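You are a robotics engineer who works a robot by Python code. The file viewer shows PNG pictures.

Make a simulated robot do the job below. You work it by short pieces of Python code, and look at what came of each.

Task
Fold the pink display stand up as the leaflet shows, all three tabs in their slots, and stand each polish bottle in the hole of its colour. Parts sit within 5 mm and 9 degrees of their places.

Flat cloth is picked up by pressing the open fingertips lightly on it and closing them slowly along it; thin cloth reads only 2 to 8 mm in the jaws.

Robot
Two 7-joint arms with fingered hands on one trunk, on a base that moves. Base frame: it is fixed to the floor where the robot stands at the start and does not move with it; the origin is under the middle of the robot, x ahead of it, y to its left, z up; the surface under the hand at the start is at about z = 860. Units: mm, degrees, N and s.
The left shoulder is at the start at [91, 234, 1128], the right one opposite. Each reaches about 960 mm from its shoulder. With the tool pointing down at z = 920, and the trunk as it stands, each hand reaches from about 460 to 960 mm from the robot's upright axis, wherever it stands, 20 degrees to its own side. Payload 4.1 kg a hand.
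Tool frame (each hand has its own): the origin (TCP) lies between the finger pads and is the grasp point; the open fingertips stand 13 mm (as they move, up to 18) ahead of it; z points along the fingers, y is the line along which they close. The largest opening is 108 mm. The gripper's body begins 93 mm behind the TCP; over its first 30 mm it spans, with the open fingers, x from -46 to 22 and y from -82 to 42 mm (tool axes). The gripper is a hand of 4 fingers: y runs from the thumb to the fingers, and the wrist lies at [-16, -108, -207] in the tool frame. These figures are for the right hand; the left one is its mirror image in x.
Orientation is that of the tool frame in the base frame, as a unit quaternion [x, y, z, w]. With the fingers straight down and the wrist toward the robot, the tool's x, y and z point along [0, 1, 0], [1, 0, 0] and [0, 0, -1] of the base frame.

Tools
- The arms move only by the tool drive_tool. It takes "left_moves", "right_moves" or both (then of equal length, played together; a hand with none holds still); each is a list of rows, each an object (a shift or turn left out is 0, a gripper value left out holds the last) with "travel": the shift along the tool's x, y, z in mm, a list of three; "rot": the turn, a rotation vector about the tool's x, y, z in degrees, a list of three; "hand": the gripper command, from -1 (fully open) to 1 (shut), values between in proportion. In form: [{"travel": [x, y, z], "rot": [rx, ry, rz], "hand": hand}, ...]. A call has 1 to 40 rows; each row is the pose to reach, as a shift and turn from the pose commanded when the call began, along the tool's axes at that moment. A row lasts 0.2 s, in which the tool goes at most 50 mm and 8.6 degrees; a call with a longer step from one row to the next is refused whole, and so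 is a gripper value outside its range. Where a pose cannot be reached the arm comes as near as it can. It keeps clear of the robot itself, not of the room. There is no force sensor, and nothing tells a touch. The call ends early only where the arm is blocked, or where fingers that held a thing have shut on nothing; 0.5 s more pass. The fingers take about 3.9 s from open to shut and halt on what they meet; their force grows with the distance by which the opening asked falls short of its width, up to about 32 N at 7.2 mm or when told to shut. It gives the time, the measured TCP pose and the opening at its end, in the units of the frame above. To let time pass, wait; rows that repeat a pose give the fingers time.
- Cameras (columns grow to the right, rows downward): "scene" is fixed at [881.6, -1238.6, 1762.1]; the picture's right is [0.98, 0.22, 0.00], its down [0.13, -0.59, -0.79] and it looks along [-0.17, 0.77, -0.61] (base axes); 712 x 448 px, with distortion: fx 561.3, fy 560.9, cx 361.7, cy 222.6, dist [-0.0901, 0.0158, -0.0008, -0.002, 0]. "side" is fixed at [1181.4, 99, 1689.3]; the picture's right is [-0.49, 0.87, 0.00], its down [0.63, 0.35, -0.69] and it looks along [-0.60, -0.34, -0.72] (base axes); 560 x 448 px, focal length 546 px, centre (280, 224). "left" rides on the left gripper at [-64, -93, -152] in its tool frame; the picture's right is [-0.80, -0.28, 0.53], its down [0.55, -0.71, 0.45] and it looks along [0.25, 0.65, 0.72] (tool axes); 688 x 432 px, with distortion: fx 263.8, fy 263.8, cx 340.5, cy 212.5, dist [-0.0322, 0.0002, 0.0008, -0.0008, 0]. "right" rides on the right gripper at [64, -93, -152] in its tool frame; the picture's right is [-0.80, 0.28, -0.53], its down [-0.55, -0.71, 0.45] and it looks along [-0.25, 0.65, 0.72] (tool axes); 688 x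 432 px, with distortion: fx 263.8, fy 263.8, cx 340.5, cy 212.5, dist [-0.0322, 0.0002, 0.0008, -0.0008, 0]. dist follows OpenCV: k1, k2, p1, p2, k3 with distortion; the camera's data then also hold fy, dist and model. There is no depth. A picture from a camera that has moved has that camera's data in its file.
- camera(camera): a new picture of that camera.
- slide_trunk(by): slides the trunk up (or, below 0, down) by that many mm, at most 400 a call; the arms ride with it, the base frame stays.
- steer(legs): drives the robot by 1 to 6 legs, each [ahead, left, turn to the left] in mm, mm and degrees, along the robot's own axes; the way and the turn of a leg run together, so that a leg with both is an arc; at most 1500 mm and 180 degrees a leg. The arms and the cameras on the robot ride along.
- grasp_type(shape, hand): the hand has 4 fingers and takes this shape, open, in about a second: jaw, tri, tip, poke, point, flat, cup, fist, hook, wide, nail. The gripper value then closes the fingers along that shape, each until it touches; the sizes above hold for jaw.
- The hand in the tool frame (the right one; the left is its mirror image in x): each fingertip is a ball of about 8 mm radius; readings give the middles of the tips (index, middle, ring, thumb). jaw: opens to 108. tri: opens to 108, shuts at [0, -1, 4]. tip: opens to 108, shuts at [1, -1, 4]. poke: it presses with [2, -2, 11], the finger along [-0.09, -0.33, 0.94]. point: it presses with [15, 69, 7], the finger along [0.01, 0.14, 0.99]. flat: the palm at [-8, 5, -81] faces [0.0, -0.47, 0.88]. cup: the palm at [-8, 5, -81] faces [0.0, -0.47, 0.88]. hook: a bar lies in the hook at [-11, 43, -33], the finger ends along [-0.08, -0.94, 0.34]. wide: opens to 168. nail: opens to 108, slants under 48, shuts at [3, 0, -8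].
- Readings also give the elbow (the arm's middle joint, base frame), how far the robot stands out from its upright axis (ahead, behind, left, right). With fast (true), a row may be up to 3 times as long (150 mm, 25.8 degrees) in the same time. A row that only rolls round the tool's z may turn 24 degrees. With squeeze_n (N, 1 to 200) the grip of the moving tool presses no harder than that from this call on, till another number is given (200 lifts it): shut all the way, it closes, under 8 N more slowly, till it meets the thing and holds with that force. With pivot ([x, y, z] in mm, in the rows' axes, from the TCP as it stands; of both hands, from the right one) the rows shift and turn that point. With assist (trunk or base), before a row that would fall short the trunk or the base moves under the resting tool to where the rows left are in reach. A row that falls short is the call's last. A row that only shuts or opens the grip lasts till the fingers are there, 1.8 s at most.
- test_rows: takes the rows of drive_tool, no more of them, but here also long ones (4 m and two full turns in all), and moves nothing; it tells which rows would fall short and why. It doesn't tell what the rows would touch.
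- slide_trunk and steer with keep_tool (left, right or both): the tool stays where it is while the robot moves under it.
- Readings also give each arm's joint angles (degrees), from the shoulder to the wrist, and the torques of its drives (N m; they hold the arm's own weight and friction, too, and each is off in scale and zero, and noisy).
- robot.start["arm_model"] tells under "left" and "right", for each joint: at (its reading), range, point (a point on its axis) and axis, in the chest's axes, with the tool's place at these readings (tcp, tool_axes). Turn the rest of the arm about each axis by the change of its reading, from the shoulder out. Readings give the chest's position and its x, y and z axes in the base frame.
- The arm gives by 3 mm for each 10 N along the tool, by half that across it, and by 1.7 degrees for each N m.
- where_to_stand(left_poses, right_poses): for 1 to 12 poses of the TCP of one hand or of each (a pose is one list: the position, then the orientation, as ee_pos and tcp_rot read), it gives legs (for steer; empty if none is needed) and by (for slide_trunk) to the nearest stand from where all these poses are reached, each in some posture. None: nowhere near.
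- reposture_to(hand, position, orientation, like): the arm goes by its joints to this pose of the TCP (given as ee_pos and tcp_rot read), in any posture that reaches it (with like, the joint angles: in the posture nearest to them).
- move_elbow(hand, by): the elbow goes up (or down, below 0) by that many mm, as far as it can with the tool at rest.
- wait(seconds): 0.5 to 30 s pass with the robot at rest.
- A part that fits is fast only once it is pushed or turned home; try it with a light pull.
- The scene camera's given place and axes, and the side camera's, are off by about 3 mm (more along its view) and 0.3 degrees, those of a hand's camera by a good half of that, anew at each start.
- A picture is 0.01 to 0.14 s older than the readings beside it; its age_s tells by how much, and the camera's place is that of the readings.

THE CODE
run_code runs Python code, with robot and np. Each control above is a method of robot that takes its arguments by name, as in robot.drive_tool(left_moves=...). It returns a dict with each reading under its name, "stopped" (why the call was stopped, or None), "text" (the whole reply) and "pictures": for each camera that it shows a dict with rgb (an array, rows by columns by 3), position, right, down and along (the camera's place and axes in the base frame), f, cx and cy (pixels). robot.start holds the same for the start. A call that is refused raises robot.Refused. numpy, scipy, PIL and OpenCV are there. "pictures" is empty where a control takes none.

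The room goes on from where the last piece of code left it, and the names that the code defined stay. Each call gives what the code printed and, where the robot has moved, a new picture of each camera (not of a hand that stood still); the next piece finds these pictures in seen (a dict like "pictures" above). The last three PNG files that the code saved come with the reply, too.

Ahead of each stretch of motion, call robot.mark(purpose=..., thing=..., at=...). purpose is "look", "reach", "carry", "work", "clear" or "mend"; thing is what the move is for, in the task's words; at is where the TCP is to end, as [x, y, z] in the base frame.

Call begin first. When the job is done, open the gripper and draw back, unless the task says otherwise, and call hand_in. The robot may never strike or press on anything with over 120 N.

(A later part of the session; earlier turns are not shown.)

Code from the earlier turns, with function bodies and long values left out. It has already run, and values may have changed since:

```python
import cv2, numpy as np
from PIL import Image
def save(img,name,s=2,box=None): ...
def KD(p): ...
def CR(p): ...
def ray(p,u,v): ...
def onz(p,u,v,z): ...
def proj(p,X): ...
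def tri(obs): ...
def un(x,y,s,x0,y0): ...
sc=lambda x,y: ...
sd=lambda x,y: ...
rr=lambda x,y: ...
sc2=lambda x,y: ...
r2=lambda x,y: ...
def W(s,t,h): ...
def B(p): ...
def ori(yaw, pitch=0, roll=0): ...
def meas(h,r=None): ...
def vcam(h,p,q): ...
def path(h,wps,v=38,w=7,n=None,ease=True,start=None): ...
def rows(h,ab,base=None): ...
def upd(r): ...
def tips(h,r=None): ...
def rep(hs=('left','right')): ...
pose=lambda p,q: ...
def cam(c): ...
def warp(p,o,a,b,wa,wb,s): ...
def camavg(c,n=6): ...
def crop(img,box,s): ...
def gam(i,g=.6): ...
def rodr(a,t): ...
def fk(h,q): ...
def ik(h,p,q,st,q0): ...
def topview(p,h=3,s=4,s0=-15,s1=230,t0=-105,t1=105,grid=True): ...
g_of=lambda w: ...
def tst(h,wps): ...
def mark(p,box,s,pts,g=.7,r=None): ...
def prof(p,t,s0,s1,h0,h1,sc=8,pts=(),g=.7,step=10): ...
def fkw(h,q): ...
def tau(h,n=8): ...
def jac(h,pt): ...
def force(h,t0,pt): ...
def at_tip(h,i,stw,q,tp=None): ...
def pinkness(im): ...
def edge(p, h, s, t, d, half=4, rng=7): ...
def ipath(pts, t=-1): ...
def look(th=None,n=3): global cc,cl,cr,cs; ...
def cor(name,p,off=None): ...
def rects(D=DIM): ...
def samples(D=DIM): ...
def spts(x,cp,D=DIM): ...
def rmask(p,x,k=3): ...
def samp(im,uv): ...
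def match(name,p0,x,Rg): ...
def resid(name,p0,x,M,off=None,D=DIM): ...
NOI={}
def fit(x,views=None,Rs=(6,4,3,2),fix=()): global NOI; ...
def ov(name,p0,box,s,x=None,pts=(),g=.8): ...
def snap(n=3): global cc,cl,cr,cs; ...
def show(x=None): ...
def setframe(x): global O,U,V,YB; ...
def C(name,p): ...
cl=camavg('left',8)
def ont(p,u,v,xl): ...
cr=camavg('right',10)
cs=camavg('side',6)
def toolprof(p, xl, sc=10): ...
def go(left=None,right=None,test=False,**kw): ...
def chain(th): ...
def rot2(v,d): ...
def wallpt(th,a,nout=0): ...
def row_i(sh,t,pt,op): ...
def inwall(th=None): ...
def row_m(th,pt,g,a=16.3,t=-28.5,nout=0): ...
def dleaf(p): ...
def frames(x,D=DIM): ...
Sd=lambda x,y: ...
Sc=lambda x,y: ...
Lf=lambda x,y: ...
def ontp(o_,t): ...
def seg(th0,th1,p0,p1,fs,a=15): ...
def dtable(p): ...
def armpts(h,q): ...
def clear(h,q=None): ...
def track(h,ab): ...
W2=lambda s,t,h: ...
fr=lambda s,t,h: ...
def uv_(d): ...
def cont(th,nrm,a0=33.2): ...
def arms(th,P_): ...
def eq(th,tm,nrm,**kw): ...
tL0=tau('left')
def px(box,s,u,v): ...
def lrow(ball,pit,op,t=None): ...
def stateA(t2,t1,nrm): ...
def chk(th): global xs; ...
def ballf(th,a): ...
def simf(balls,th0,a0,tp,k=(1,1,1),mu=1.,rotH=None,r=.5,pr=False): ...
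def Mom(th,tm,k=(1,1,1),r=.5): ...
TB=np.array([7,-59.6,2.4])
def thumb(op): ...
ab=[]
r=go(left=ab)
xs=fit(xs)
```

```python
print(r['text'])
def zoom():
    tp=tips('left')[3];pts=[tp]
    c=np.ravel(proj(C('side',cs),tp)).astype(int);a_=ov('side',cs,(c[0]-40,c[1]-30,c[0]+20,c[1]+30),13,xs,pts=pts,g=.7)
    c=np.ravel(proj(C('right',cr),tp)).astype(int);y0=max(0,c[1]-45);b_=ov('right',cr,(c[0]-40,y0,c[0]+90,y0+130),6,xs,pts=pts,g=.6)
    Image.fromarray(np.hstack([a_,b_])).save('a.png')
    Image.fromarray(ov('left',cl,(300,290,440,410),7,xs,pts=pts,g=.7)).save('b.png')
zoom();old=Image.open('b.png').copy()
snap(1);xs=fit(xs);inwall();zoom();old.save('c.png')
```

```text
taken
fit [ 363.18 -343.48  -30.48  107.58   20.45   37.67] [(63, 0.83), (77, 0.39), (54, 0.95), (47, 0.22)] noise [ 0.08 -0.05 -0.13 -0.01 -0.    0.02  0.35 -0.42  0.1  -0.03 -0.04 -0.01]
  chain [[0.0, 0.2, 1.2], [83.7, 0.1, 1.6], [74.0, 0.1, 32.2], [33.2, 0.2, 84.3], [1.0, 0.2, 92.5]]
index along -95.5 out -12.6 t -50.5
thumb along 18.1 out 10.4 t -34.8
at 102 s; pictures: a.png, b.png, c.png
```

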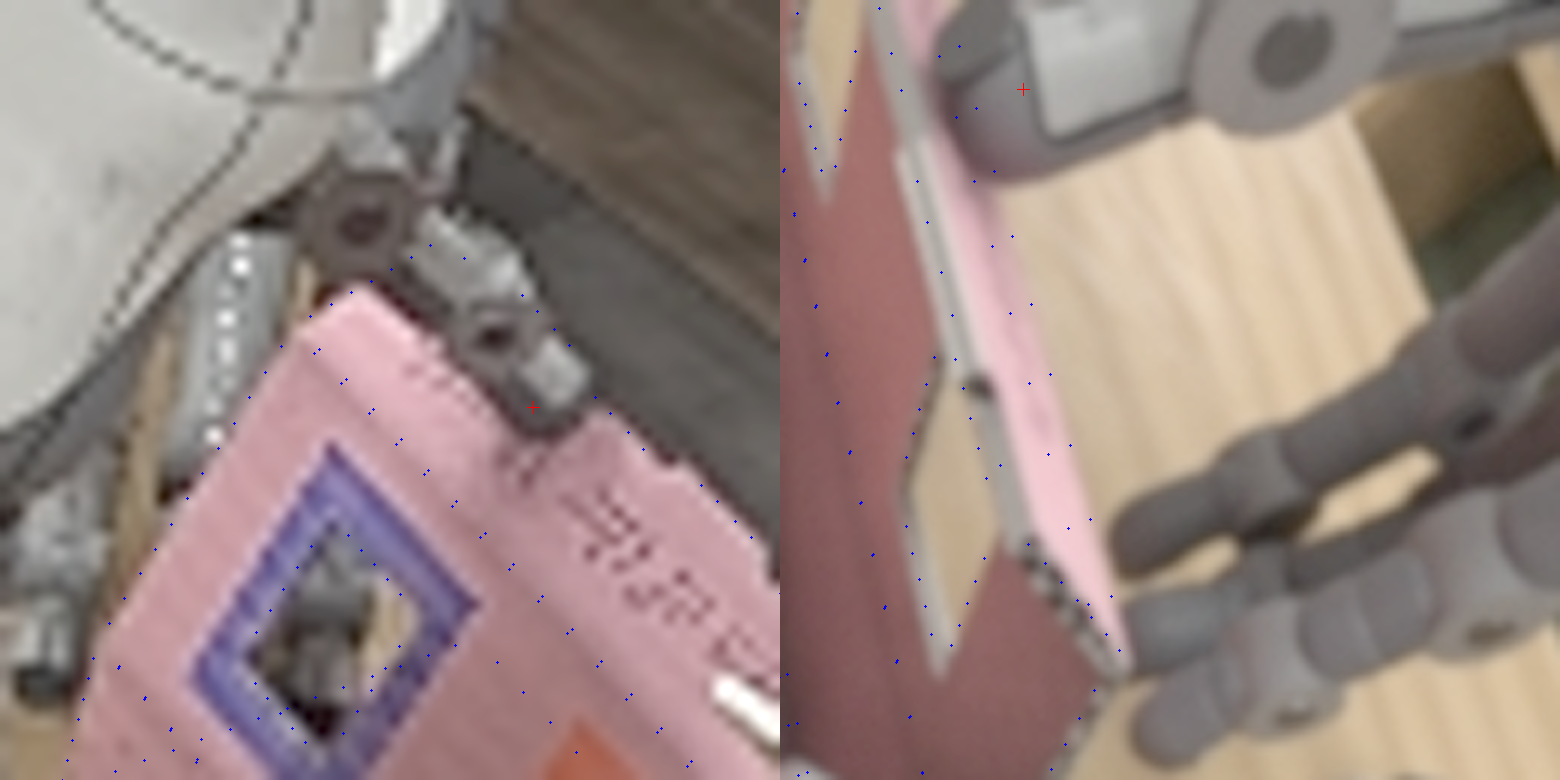

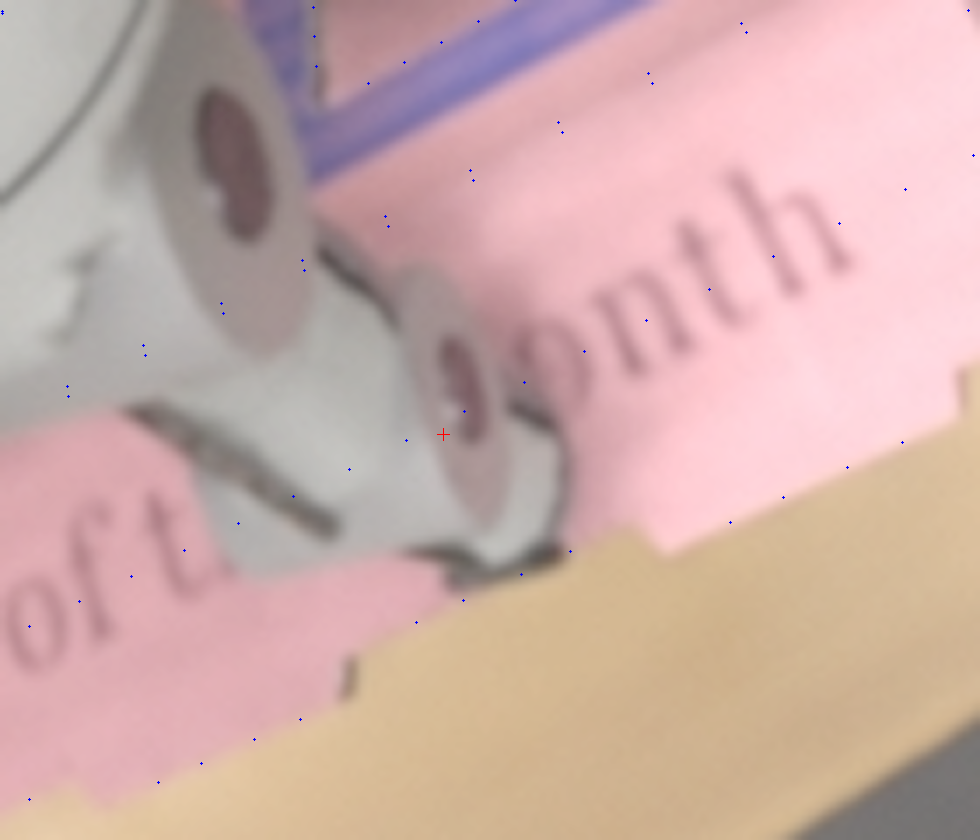

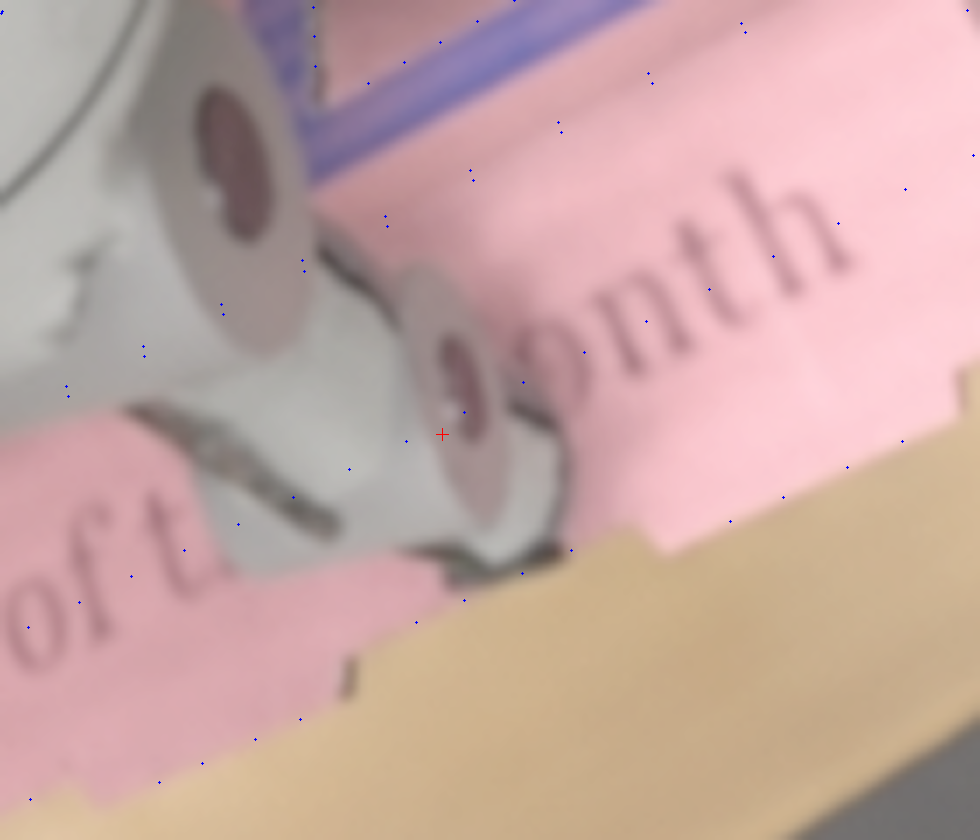

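```python
RB=8.9;TB=np.array([7.4,-57.8,2.]);ERR=np.array([2.,-1,0]);TC=-34
ab=[]
for th,a,pit in(((105,20.5,38),19.5,-24.5),((99,20,38),22.5,-22),((92,19.5,38),25.5,-18.5),((85,18.5,37.5),27.3,-15),((79,17.5,37.5),28,-12.5),((76,17.3,38),28,-11)):
    ab.append(lrow(ballf(th,a),pit,108));print(ballf(th,a),np.linalg.norm(ballf(th,a)-[83.2,1.25]))
def chk(th,n=1):
    global xs
    snap(n);xs=fit(np.r_[xs[:3],th],Rs=(8,6,4,3));xs=fit(xs);show(xs);inwall();print('clear',clear('left'),'F',force('left',tL0,tips('left')[3]));print('Rtips',B(tips('right')).round(1).tolist())
robot.mark(purpose='mend',thing='fold the pink display stand',at=ab[-1][0].tolist())
r=go(left=ab)
chk(th);zoom()
```

```text
[ 20.78 101.16] 117.8088791702059
[ 29.45 108.72] 120.15725153652605
[ 41.07 116.33] 122.54402328827372
[ 55.75 122.37] 124.19397299114887
[ 69.69 125.43] 124.91335216930976
[ 76.29 125.92] 124.86591521353303
clock 104.6 stopped None
left pos [ 458.1 -448.2  976.6] B [134.89 -42.08 116.6 ] err [-0.52  0.32 -0.26] rot err [-0.05  0.04 -0.18] open 101.5
  tipsB [[192.2, -50.8, 102.0], [194.6, -31.7, 100.7], [195.5, -14.2, 104.1], [78.7, -34.9, 125.5]]
  tipsT [[-8.9, 59.0, 3.4], [10.2, 61.7, 4.3], [27.7, 62.0, 0.8], [7.4, -56.8, 1.9]]
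  q [79.8, 12.6, -73.7, 90.8, 52.7, -91.4, 93.4] tau [25.24, 4.35, 10.73, 0.76, -1.32, 0.04, -0.1] elbow [515.0, -72.4, 1179.1]
fit [ 362.56 -343.83  -30.06   79.51   15.37   40.57] [(55, 0.69), (89, 0.66), (84, 0.46), (48, 0.65)] noise [ 0.48  0.06 -0.14 -0.08 -0.16 -0.08  0.35  0.03  0.16 -0.04  0.01  0.02]
  chain [[-0.3, -0.4, 1.2], [83.4, 0.1, 1.5], [89.2, 0.1, 33.0], [83.5, 0.1, 99.0], [59.8, -0.0, 122.3]]
fit [ 362.53 -343.76  -30.07   79.32   15.78   39.67] [(54, 0.46), (91, 0.58), (84, 0.45), (47, 0.65)] noise [ 0.46  0.05 -0.15 -0.07 -0.16 -0.08  0.31 -0.01  0.21 -0.05  0.02  0.02]
  chain [[-0.4, -0.4, 1.2], [83.3, 0.1, 1.5], [89.2, 0.2, 33.0], [83.3, 0.1, 98.9], [59.9, -0.0, 122.5]]
index along -74.2 out 79.9 t -50.8
thumb along 22.4 out 15.9 t -34.9
clear (237, 65) F [-0.96  0.85 -2.88]
Rtips [[38.9, -76.8, 13.3], [64.7, -84.6, 8.9], [78.7, -102.4, 17.4], [9.1, -116.4, 23.9]]
at 109 s; pictures: scene, left, side, c.png, a.png, b.png
```

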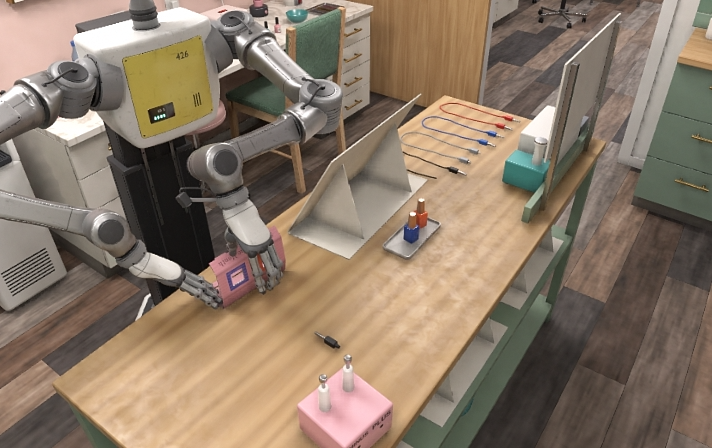

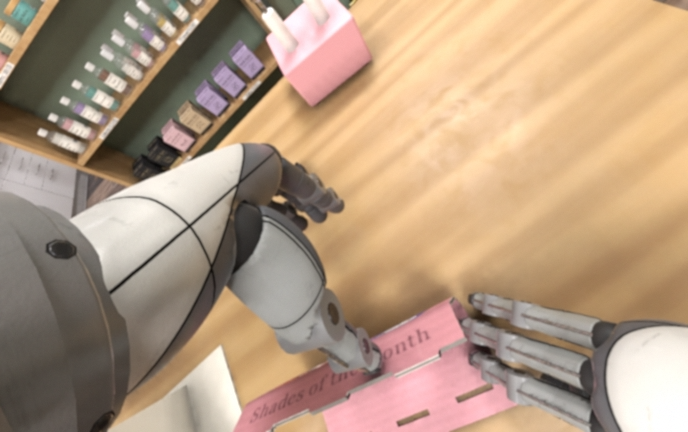

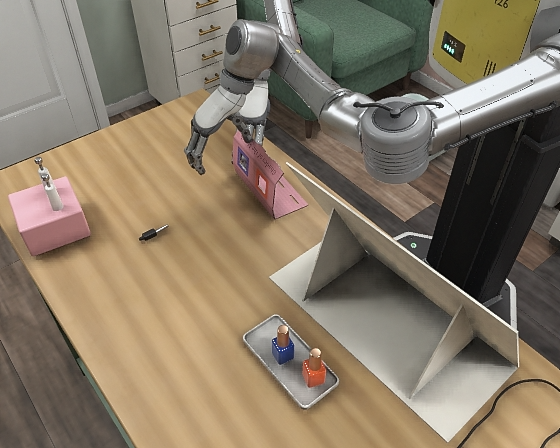

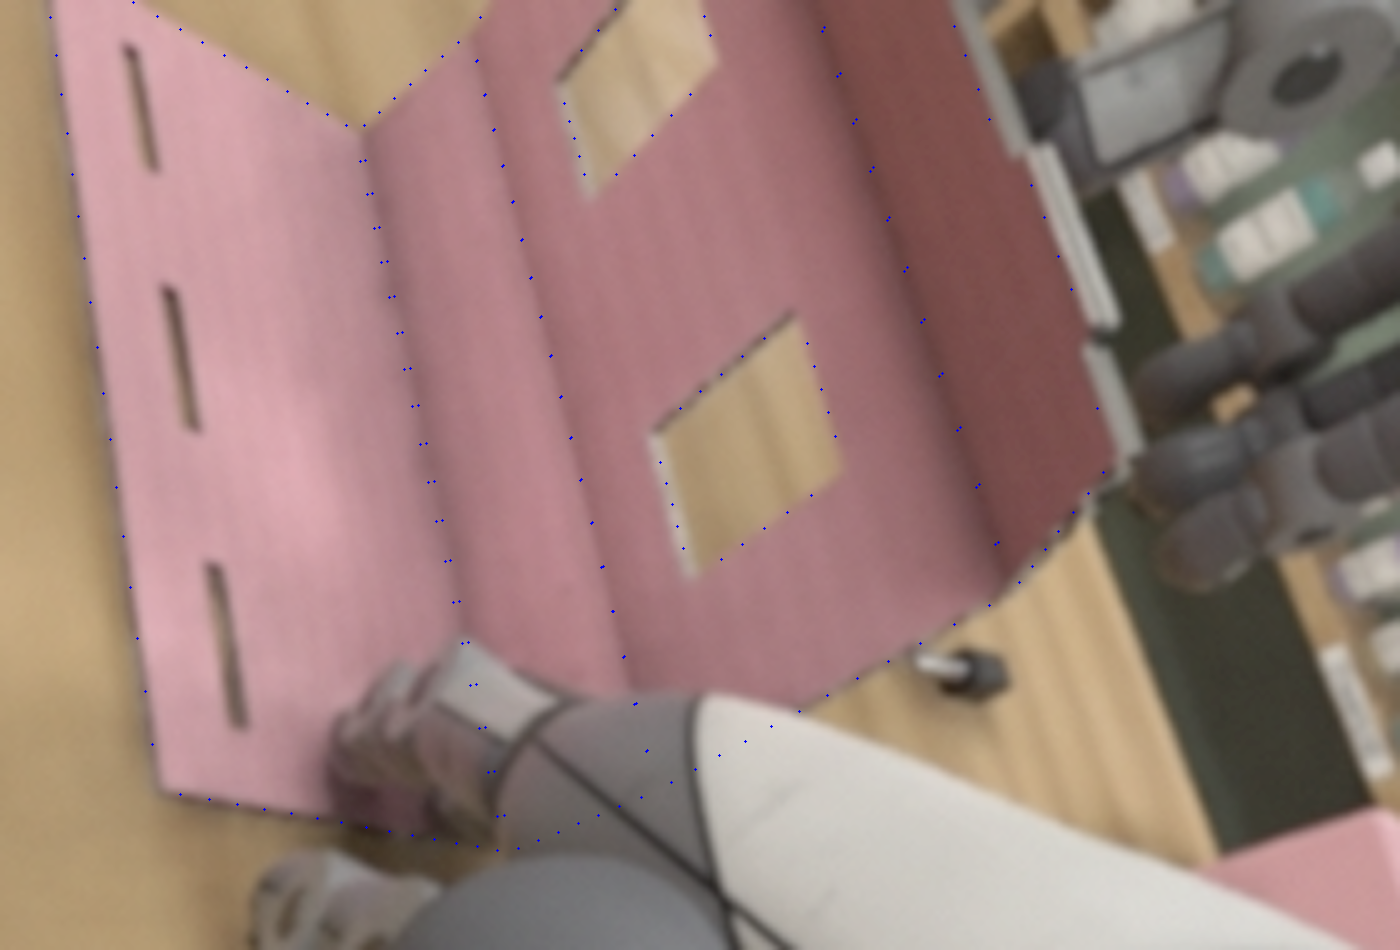

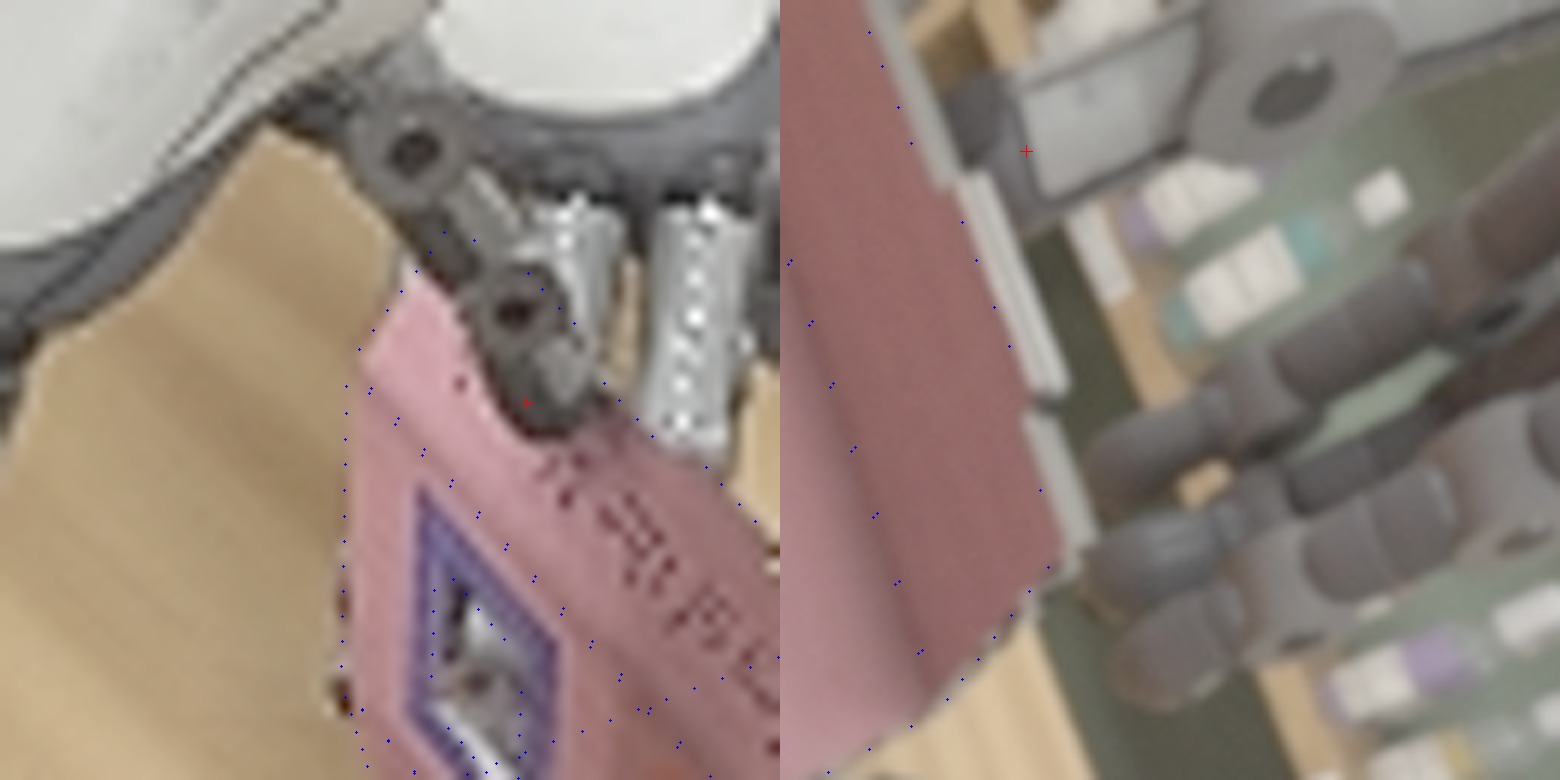

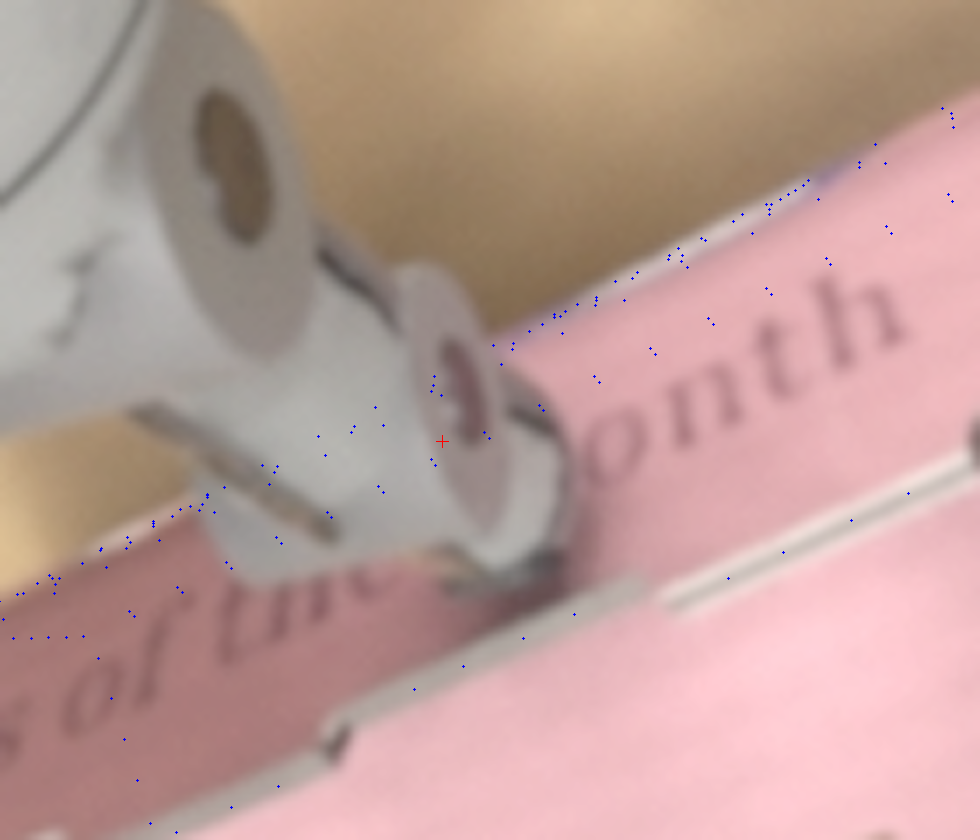

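```python
xs=fit(np.r_[xs[:2],-30.4,79,15,33],Rs=(4,3,2));xs=fit(xs,Rs=(3,2,2));show(xs);inwall();zoom()
CL_=cor('left',C('left',cl),NOI['left']);CR_=cor('right',C('right',cr),NOI['right'])
c=np.ravel(proj(C('right',cr),tips('left')[3])).astype(int);bx=(c[0]-40,max(0,c[1]-45))
pm,qm=meas('left')
for nm,a,b in(('nailR',(562,560),(955-780,150)),('nailL',(445,595),(945-780,100)),('tab root inner',(655,597),(942-780,188))):
    X,e=tri([(CL_,*px((300,290),7,*a)),(CR_,*px(bx,6,*b))]);print(nm,B(X),qm.inv().apply(X-pm),e)
print(wallpt(xs[3:],30.2,1.25),wallpt(xs[3:],30.2,-1.25))
```

```text
fit [ 362.58 -343.76  -30.12   79.31   16.04   38.21] [(54, 0.46), (92, 0.56), (85, 0.47), (46, 0.68)] noise [ 0.45  0.02 -0.15 -0.06 -0.16 -0.06  0.29 -0.03  0.27 -0.05  0.02  0.01]
  chain [[-0.4, -0.3, 1.2], [83.3, 0.1, 1.5], [89.3, 0.1, 33.0], [83.0, 0.1, 98.9], [60.2, -0.0, 123.0]]
fit [ 362.66 -343.7   -30.22   79.33   16.42   37.54] [(53, 0.45), (92, 0.55), (83, 0.43), (39, 0.55)] noise [ 0.35 -0.09 -0.18 -0.04 -0.17 -0.05  0.25 -0.12  0.4  -0.05  0.02 -0.  ]
  chain [[-0.3, -0.2, 1.2], [83.4, 0.0, 1.5], [89.3, 0.0, 33.0], [82.6, 0.0, 98.9], [59.8, -0.1, 123.0]]
index along -72.5 out 82.4 t -50.8
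thumb along 22.4 out 15.9 t -34.9
nailR [ 66.43 -39.05 121.53] [  3.23 -68.14   8.16] [0.74 0.74]
nailL [ 68.47 -29.55 122.23] [ 12.73 -66.24   7.1 ] [0.51 0.51]
tab root inner [ 61.54 -45.25 120.38] [ -2.95 -72.74  10.22] [0.18 0.18]
[ 62.71 121.2 ] [ 60.89 119.49]
at 109 s; pictures: c.png, a.png, b.png
```

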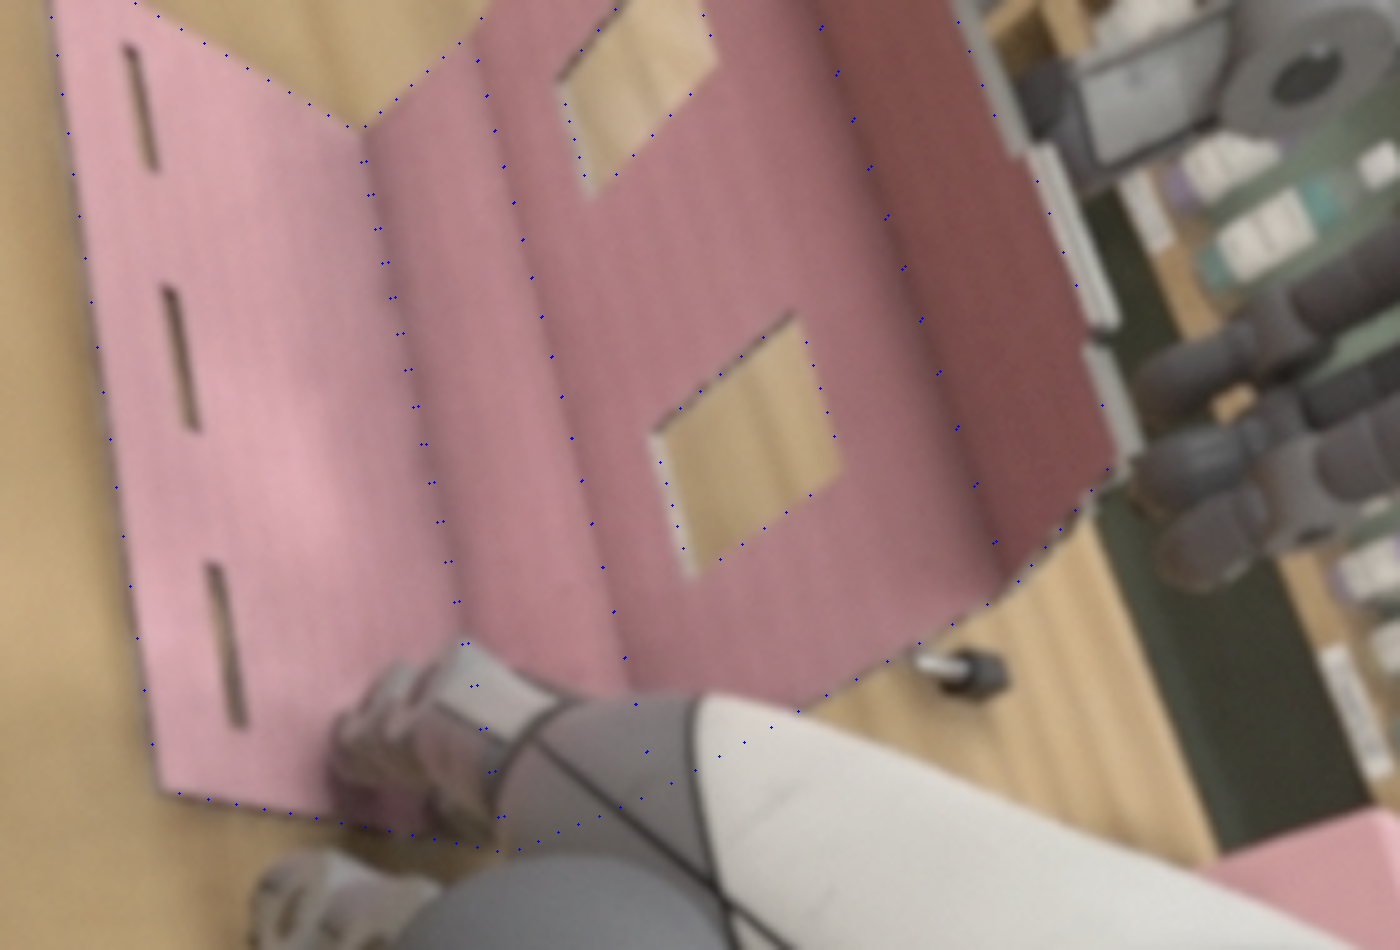

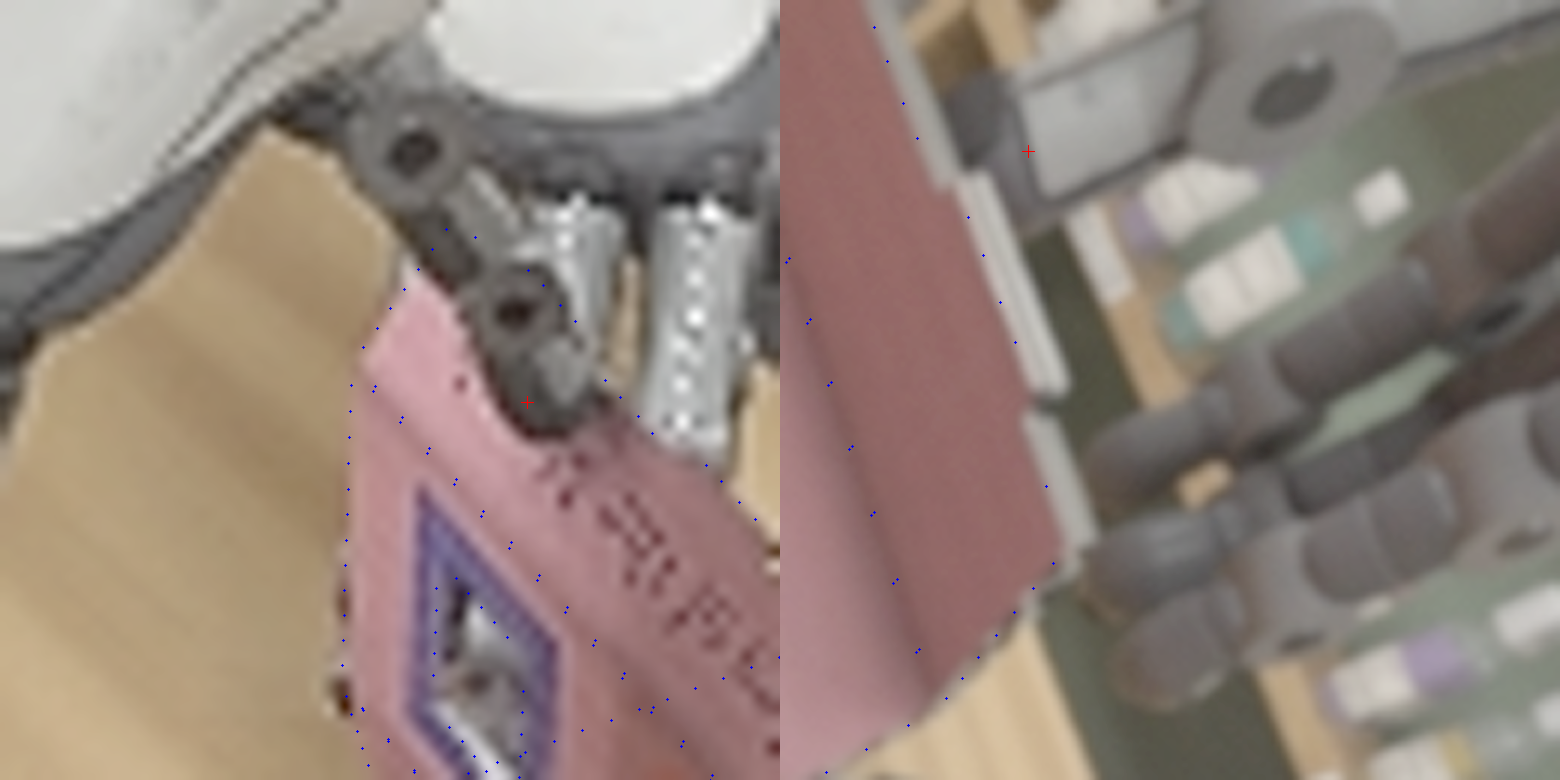

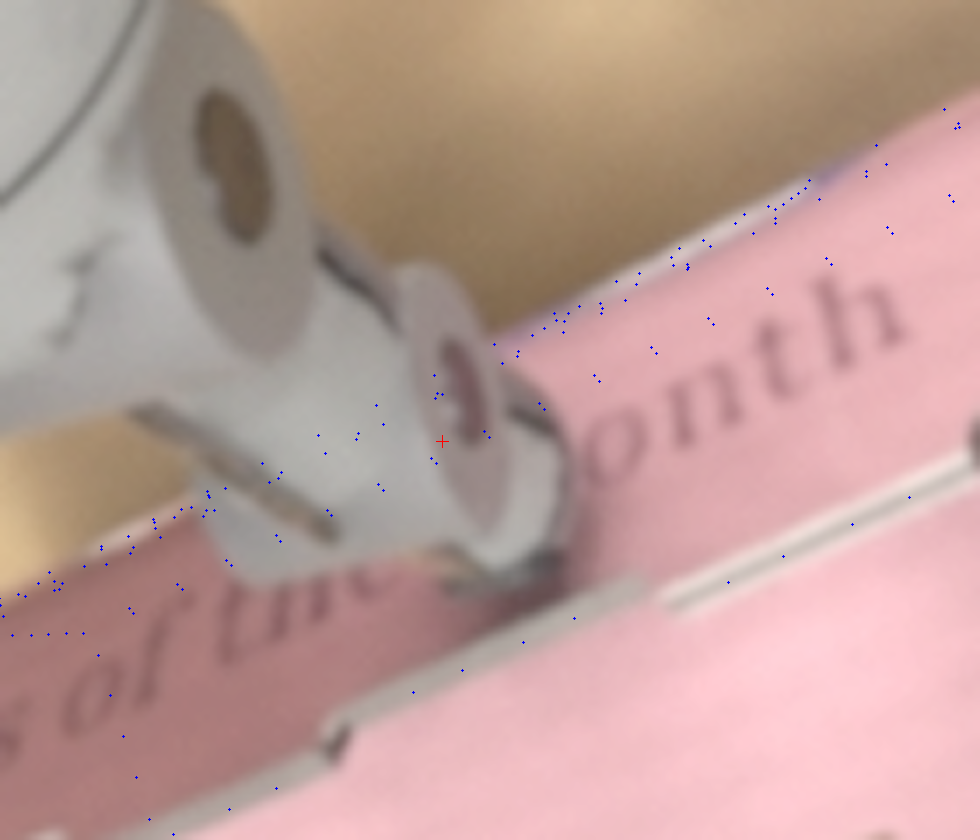

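```python
TB=np.array([7.4,-56.8,1.9]);ERR=np.array([.8,-.3,0.2]);TC=-34
th=np.array([79.3,16.2,37.]);DS=np.array([.6,.5])
ab=[lrow(wallpt(th,26,15.5)+DS,-9,108),lrow(wallpt(th,29.3,13.5)+DS,-6,108),lrow(wallpt(th,29.3,10)+DS,-4,108),lrow(wallpt(th,27.6,7.5)+DS,-3,108)]
for th,a,pit,tb in(((80,17,44),26.5,1,(7.5,-58,1.6)),((81,18,53),26,7,(7.6,-59.5,1.2)),((82,19,62),25.5,13,(7.7,-61,.9)),((83,20,70),25,19,(7.8,-62,.6)),((84,20.5,77),24.5,24.5,(7.9,-62.5,.5)),((84.5,21,80),24,27,(7.9,-62.5,.5))):
    TB=np.array(tb);ab.append(lrow(ballf(th,a),pit,108));print(ballf(th,a),sum(th)+90-pit)
track('left',ab[::3]);go(left=ab,test=True)
robot.mark(purpose='work',thing='fold the pink display stand',at=ab[-1][0].tolist())
r=go(left=ab[:6]);ab2=ab[6:]
chk((81,18,50));zoom()
```

```text
[ 66.51 122.84] 230
[ 59.69 119.21] 235
[ 53.64 114.89] 240
[ 48.68 110.44] 244
[ 45.26 106.48] 247.0
[ 43.77 104.51] 248.5
[ 80.  13. -74.  92.  51. -92.  94.] [ 516.  -71. 1184.] clear table,leaf (239, 65) cam-leaf 326
[ 80.  13. -77.  97.  45. -93.  99.] [ 518.  -68. 1181.] clear table,leaf (237, 63) cam-leaf 328
[ 79.  13. -84. 104.  29. -99. 108.] [ 516.  -68. 1174.] clear table,leaf (225, 61) cam-leaf 336
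[  80.   11.  -93.  107.   16. -106.  115.] [ 507.  -78. 1169.] clear table,leaf (188, 62) cam-leaf 341
every row is in reach
clock 113.1 stopped None
left pos [ 443.7 -438.3  988.4] B [117.46 -40.82 128.4 ] err [-1.94  1.08  0.55] rot err [-0.13 -0.24 -0.18] open 108.2
  tipsB [[176.4, -49.6, 132.4], [179.2, -30.5, 131.7], [179.0, -12.9, 135.2], [55.0, -33.1, 118.9]]
  tipsT [[-8.9, 59.0, 3.4], [10.2, 61.7, 4.3], [27.7, 62.0, 0.8], [7.9, -63.1, 1.6]]
  q [79.7, 13.7, -81.6, 102.5, 34.9, -96.4, 105.6] tau [24.28, 3.67, 10.16, -0.6, -1.5, 0.11, 0.07] elbow [518.7, -63.3, 1181.8]
fit [ 362.78 -343.95  -30.39   82.61   21.37   44.04] [(76, 0.65), (87, 0.47), (76, 0.68), (43, 0.46)] noise [-0.25 -0.39  0.21 -0.17 -0.02 -0.01  0.24  0.1   0.27 -0.04 -0.   -0.03]
  chain [[-0.1, -0.4, 1.2], [83.6, -0.4, 1.5], [87.7, -0.4, 33.4], [71.6, -0.4, 97.6], [43.5, -0.4, 115.2]]
fit [ 362.81 -343.91  -30.38   82.59   21.43   43.98] [(74, 0.51), (88, 0.47), (76, 0.69), (44, 0.46)] noise [-0.26 -0.38  0.21 -0.17 -0.02 -0.01  0.25  0.08  0.27 -0.04 -0.   -0.03]
  chain [[-0.1, -0.3, 1.2], [83.6, -0.3, 1.5], [87.7, -0.3, 33.4], [71.6, -0.3, 97.6], [43.5, -0.3, 115.2]]
index along -70.4 out 85.7 t -49.6
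thumb along 25.5 out 10.0 t -33.1
clear (237, 63) F [ 0.08  0.12 -0.32]
Rtips [[39.3, -77.2, 13.1], [65.1, -85.1, 8.7], [79.0, -102.9, 17.2], [9.4, -116.6, 23.8]]
at 113 s; pictures: scene, left, side, c.png, a.png, b.png
```

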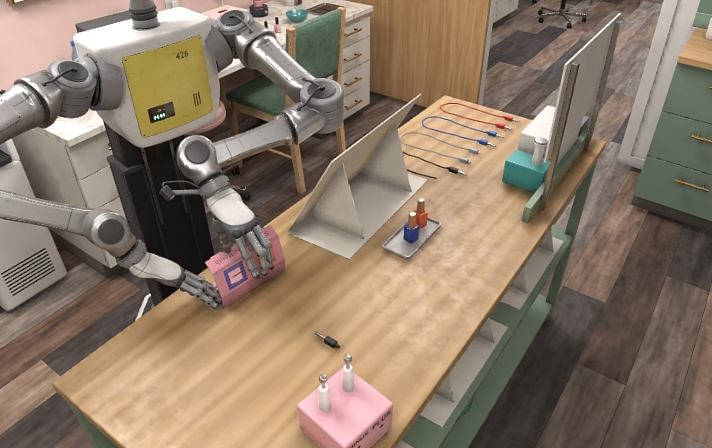

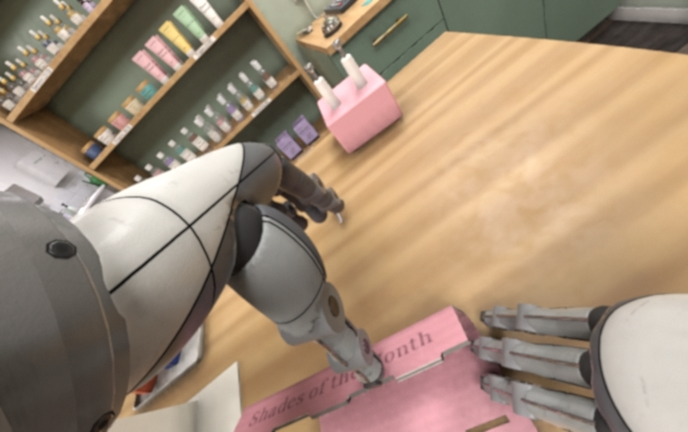

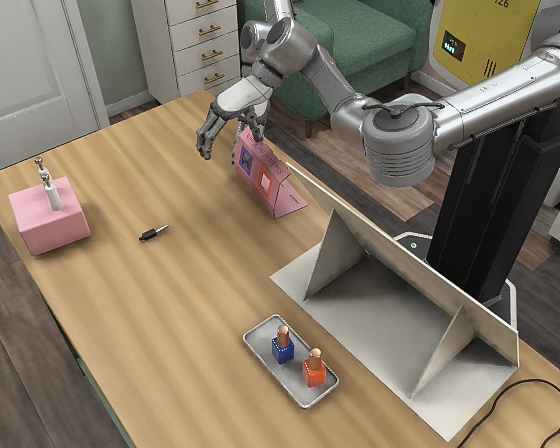

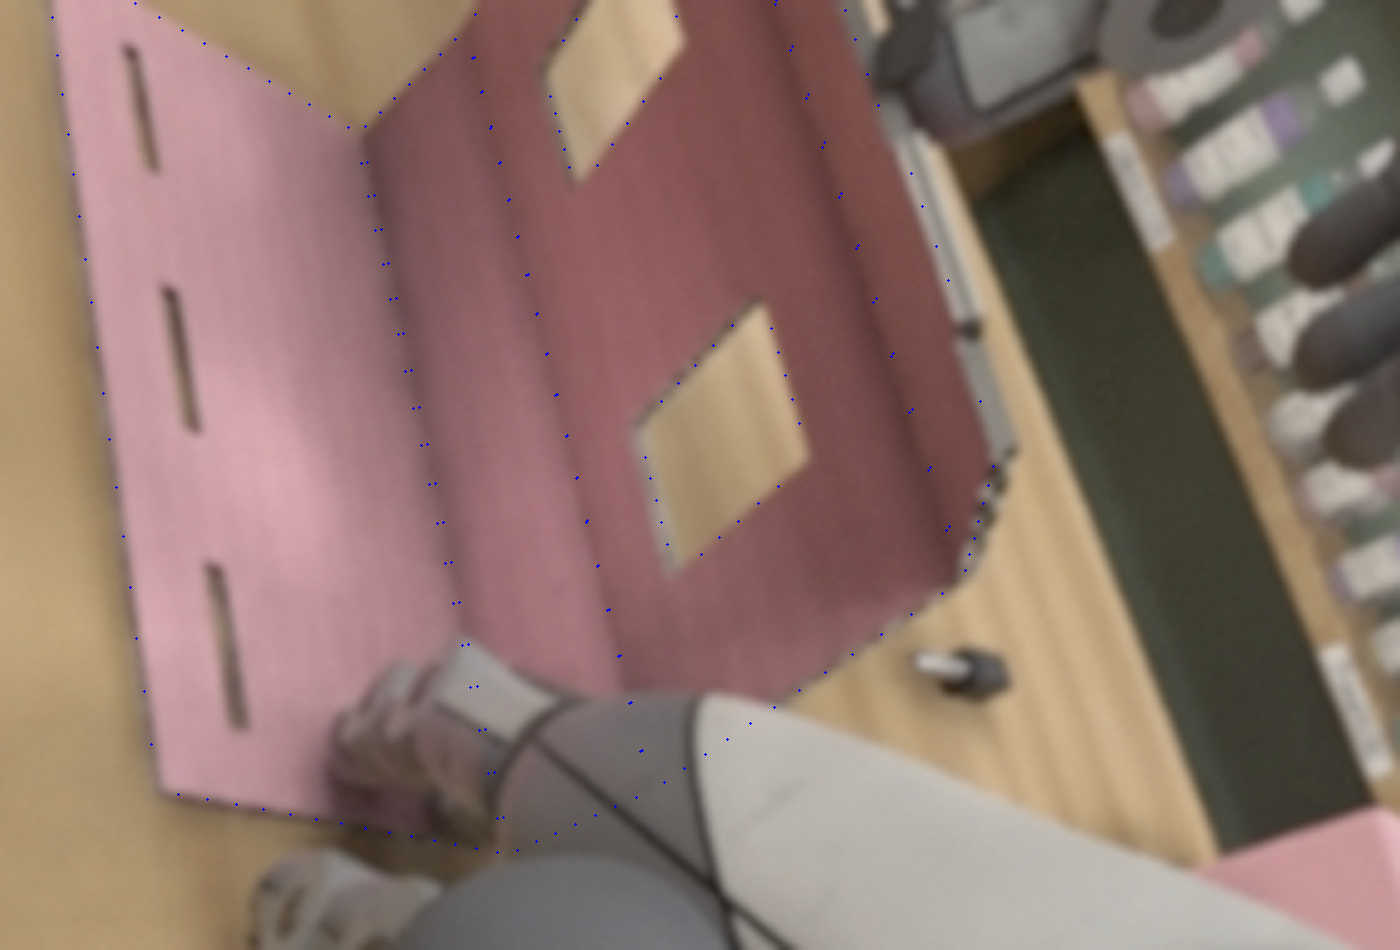

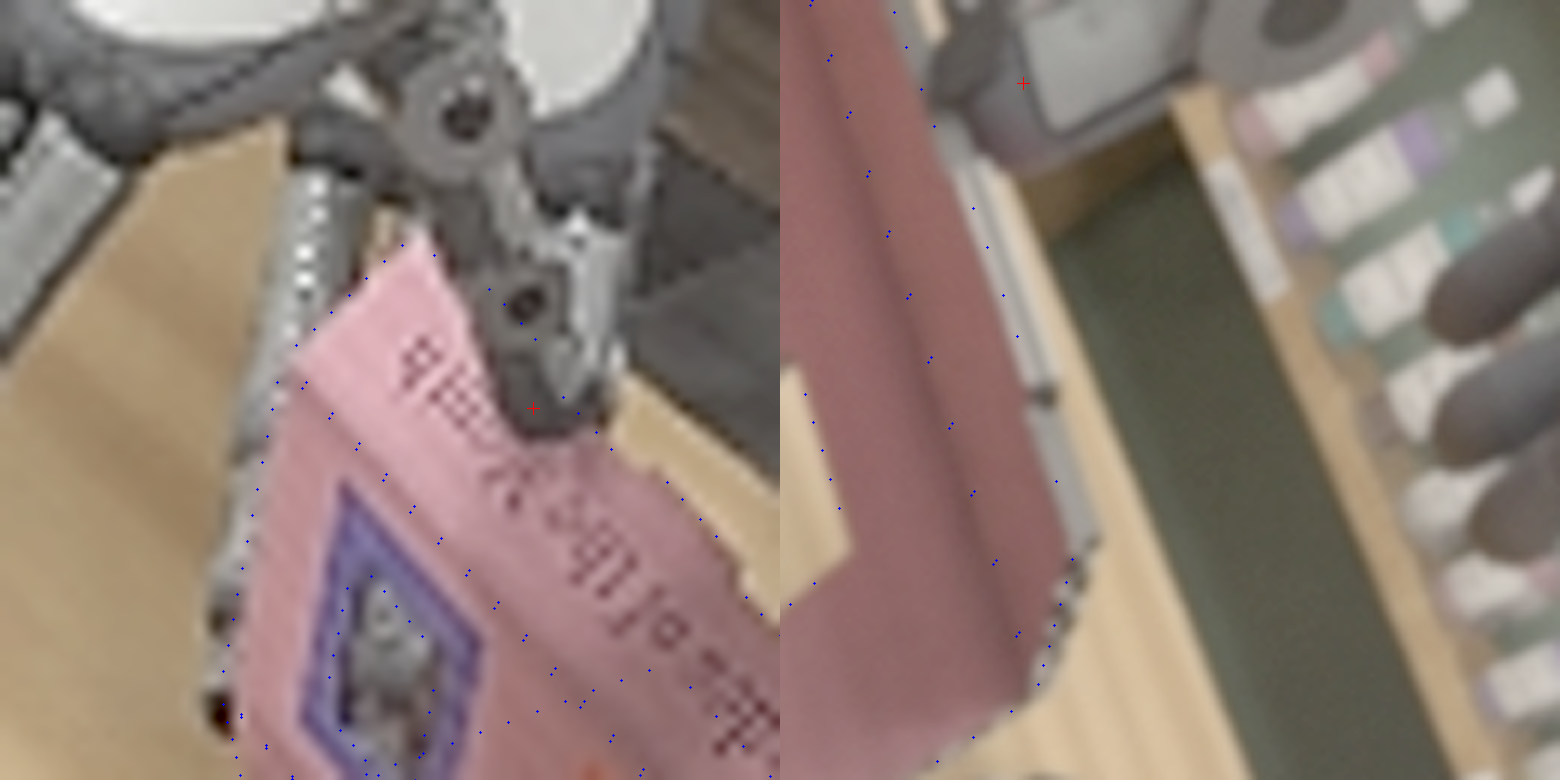

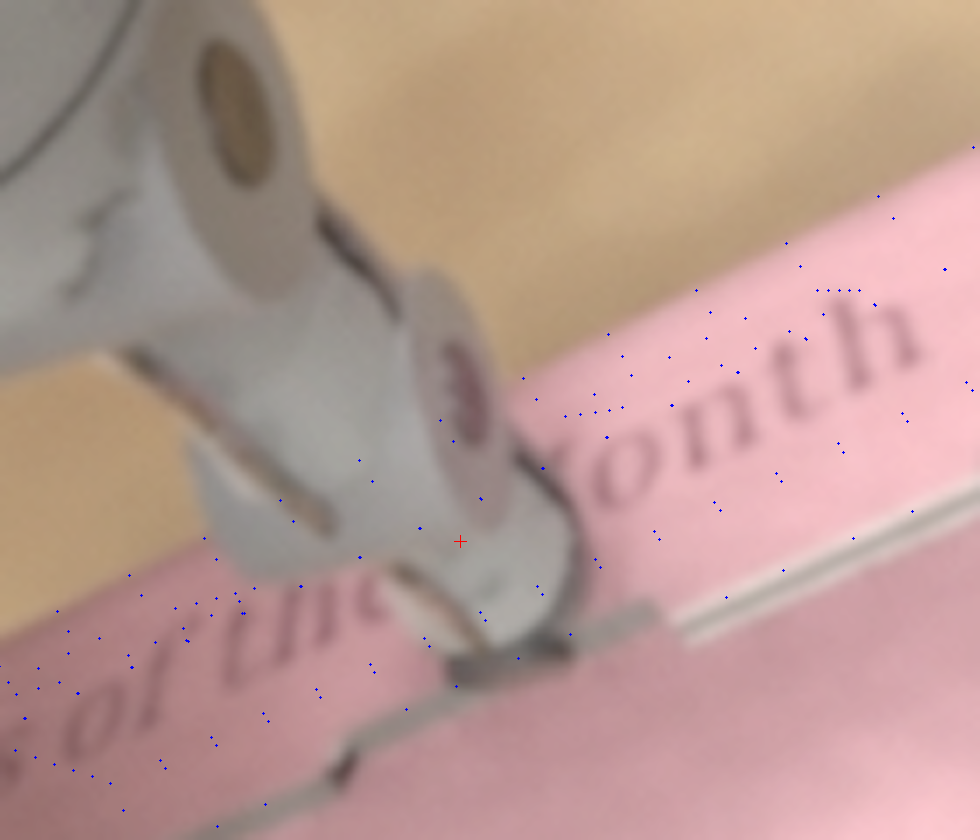

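```python
TB=np.array([7.9,-63.3,1.3]);ERR=np.array([1.9,-1,-.5]);TC=-33.2
ab=[]
for th,a,pit in(((82,22.5,47),25.6,12),((81,24,54),25.6,19.5),((80,26,62),25.4,27),((79.5,28,69),25,34),((79.5,29.5,75),24.5,39),((79.5,30,78),24.2,41)):
    ab.append(lrow(ballf(th,a)+[.4,.2],pit,108));print(ballf(th,a),sum(th)+90-pit)
track('left',ab[1::2]);r=go(left=ab,test=True)
if r['text'].startswith('every'):
    robot.mark(purpose='work',thing='fold the pink display stand',at=ab[-1][0].tolist())
    r=go(left=ab)
    chk((79,33,72));zoom()
else: print(r['text'])
```

```text
[ 53.47 117.97] 229.5
[ 50.86 115.26] 229.5
[ 47.83 111.42] 231
[ 44.85 107.32] 232.5
[ 42.4  103.53] 235.0
[ 41.68 101.83] 236.5
[  80.   13.  -88.  106.   23. -101.  111.] [ 514.  -72. 1181.] clear table,leaf (214, 65) cam-leaf 338
[  81.   10.  -96.  107.   10. -108.  117.] [ 503.  -84. 1176.] clear table,leaf (177, 67) cam-leaf 342
[  81.    8. -101.  107.    5. -112.  120.] [ 494.  -92. 1172.] clear table,leaf (157, 69) cam-leaf 342
every row is in reach
clock 114.9 stopped None
left pos [ 418.1 -423.3 1005.8] B [ 87.78 -40.84 145.8 ] err [-3.12  1.26  1.76] rot err [ 0.4  -0.1  -0.29] open 105.3
  tipsB [[134.8, -49.4, 181.7], [137.4, -30.3, 182.6], [135.3, -12.8, 185.4], [45.2, -34.4, 105.1]]
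  tipsT [[-8.9, 59.0, 3.4], [10.2, 61.7, 4.3], [27.7, 62.0, 0.8], [6.7, -58.8, 3.2]]
  q [81.6, 8.3, -101.1, 107.4, 5.5, -112.9, 120.8] tau [20.17, 3.22, 8.58, -0.61, -0.8, -0.14, -0.06] elbow [496.6, -92.3, 1170.6]
fit [ 363.38 -343.84  -30.6    78.36   27.71   76.65] [(91, 1.18), (97, 0.71), (83, 1.12), (52, 0.64)] noise [ 0.01 -0.94  0.04 -0.07 -0.01  0.03  0.24 -0.2   0.29 -0.03 -0.02 -0.01]
  chain [[0.4, 0.0, 1.2], [84.1, -0.3, 1.5], [90.5, -0.3, 33.0], [71.9, -0.2, 96.6], [38.8, -0.1, 95.0]]
fit [ 363.38 -343.91  -30.6    78.2    27.93   76.3 ] [(84, 0.61), (98, 0.58), (82, 0.94), (50, 0.65)] noise [ 0.04 -0.99  0.04 -0.07 -0.01  0.04  0.26 -0.14  0.23 -0.02 -0.03 -0.02]
  chain [[0.4, -0.1, 1.2], [84.1, -0.3, 1.5], [90.6, -0.4, 33.0], [72.0, -0.3, 96.6], [38.8, -0.2, 95.2]]
index along -67.0 out 82.9 t -49.4
thumb along 25.8 out 10.2 t -34.4
clear (159, 69) F [-2.1  -1.9   4.96]
Rtips [[39.2, -77.1, 13.5], [65.1, -85.0, 9.1], [78.9, -102.9, 17.5], [9.3, -116.6, 24.1]]
at 115 s; pictures: scene, left, side, c.png, a.png, b.png
```

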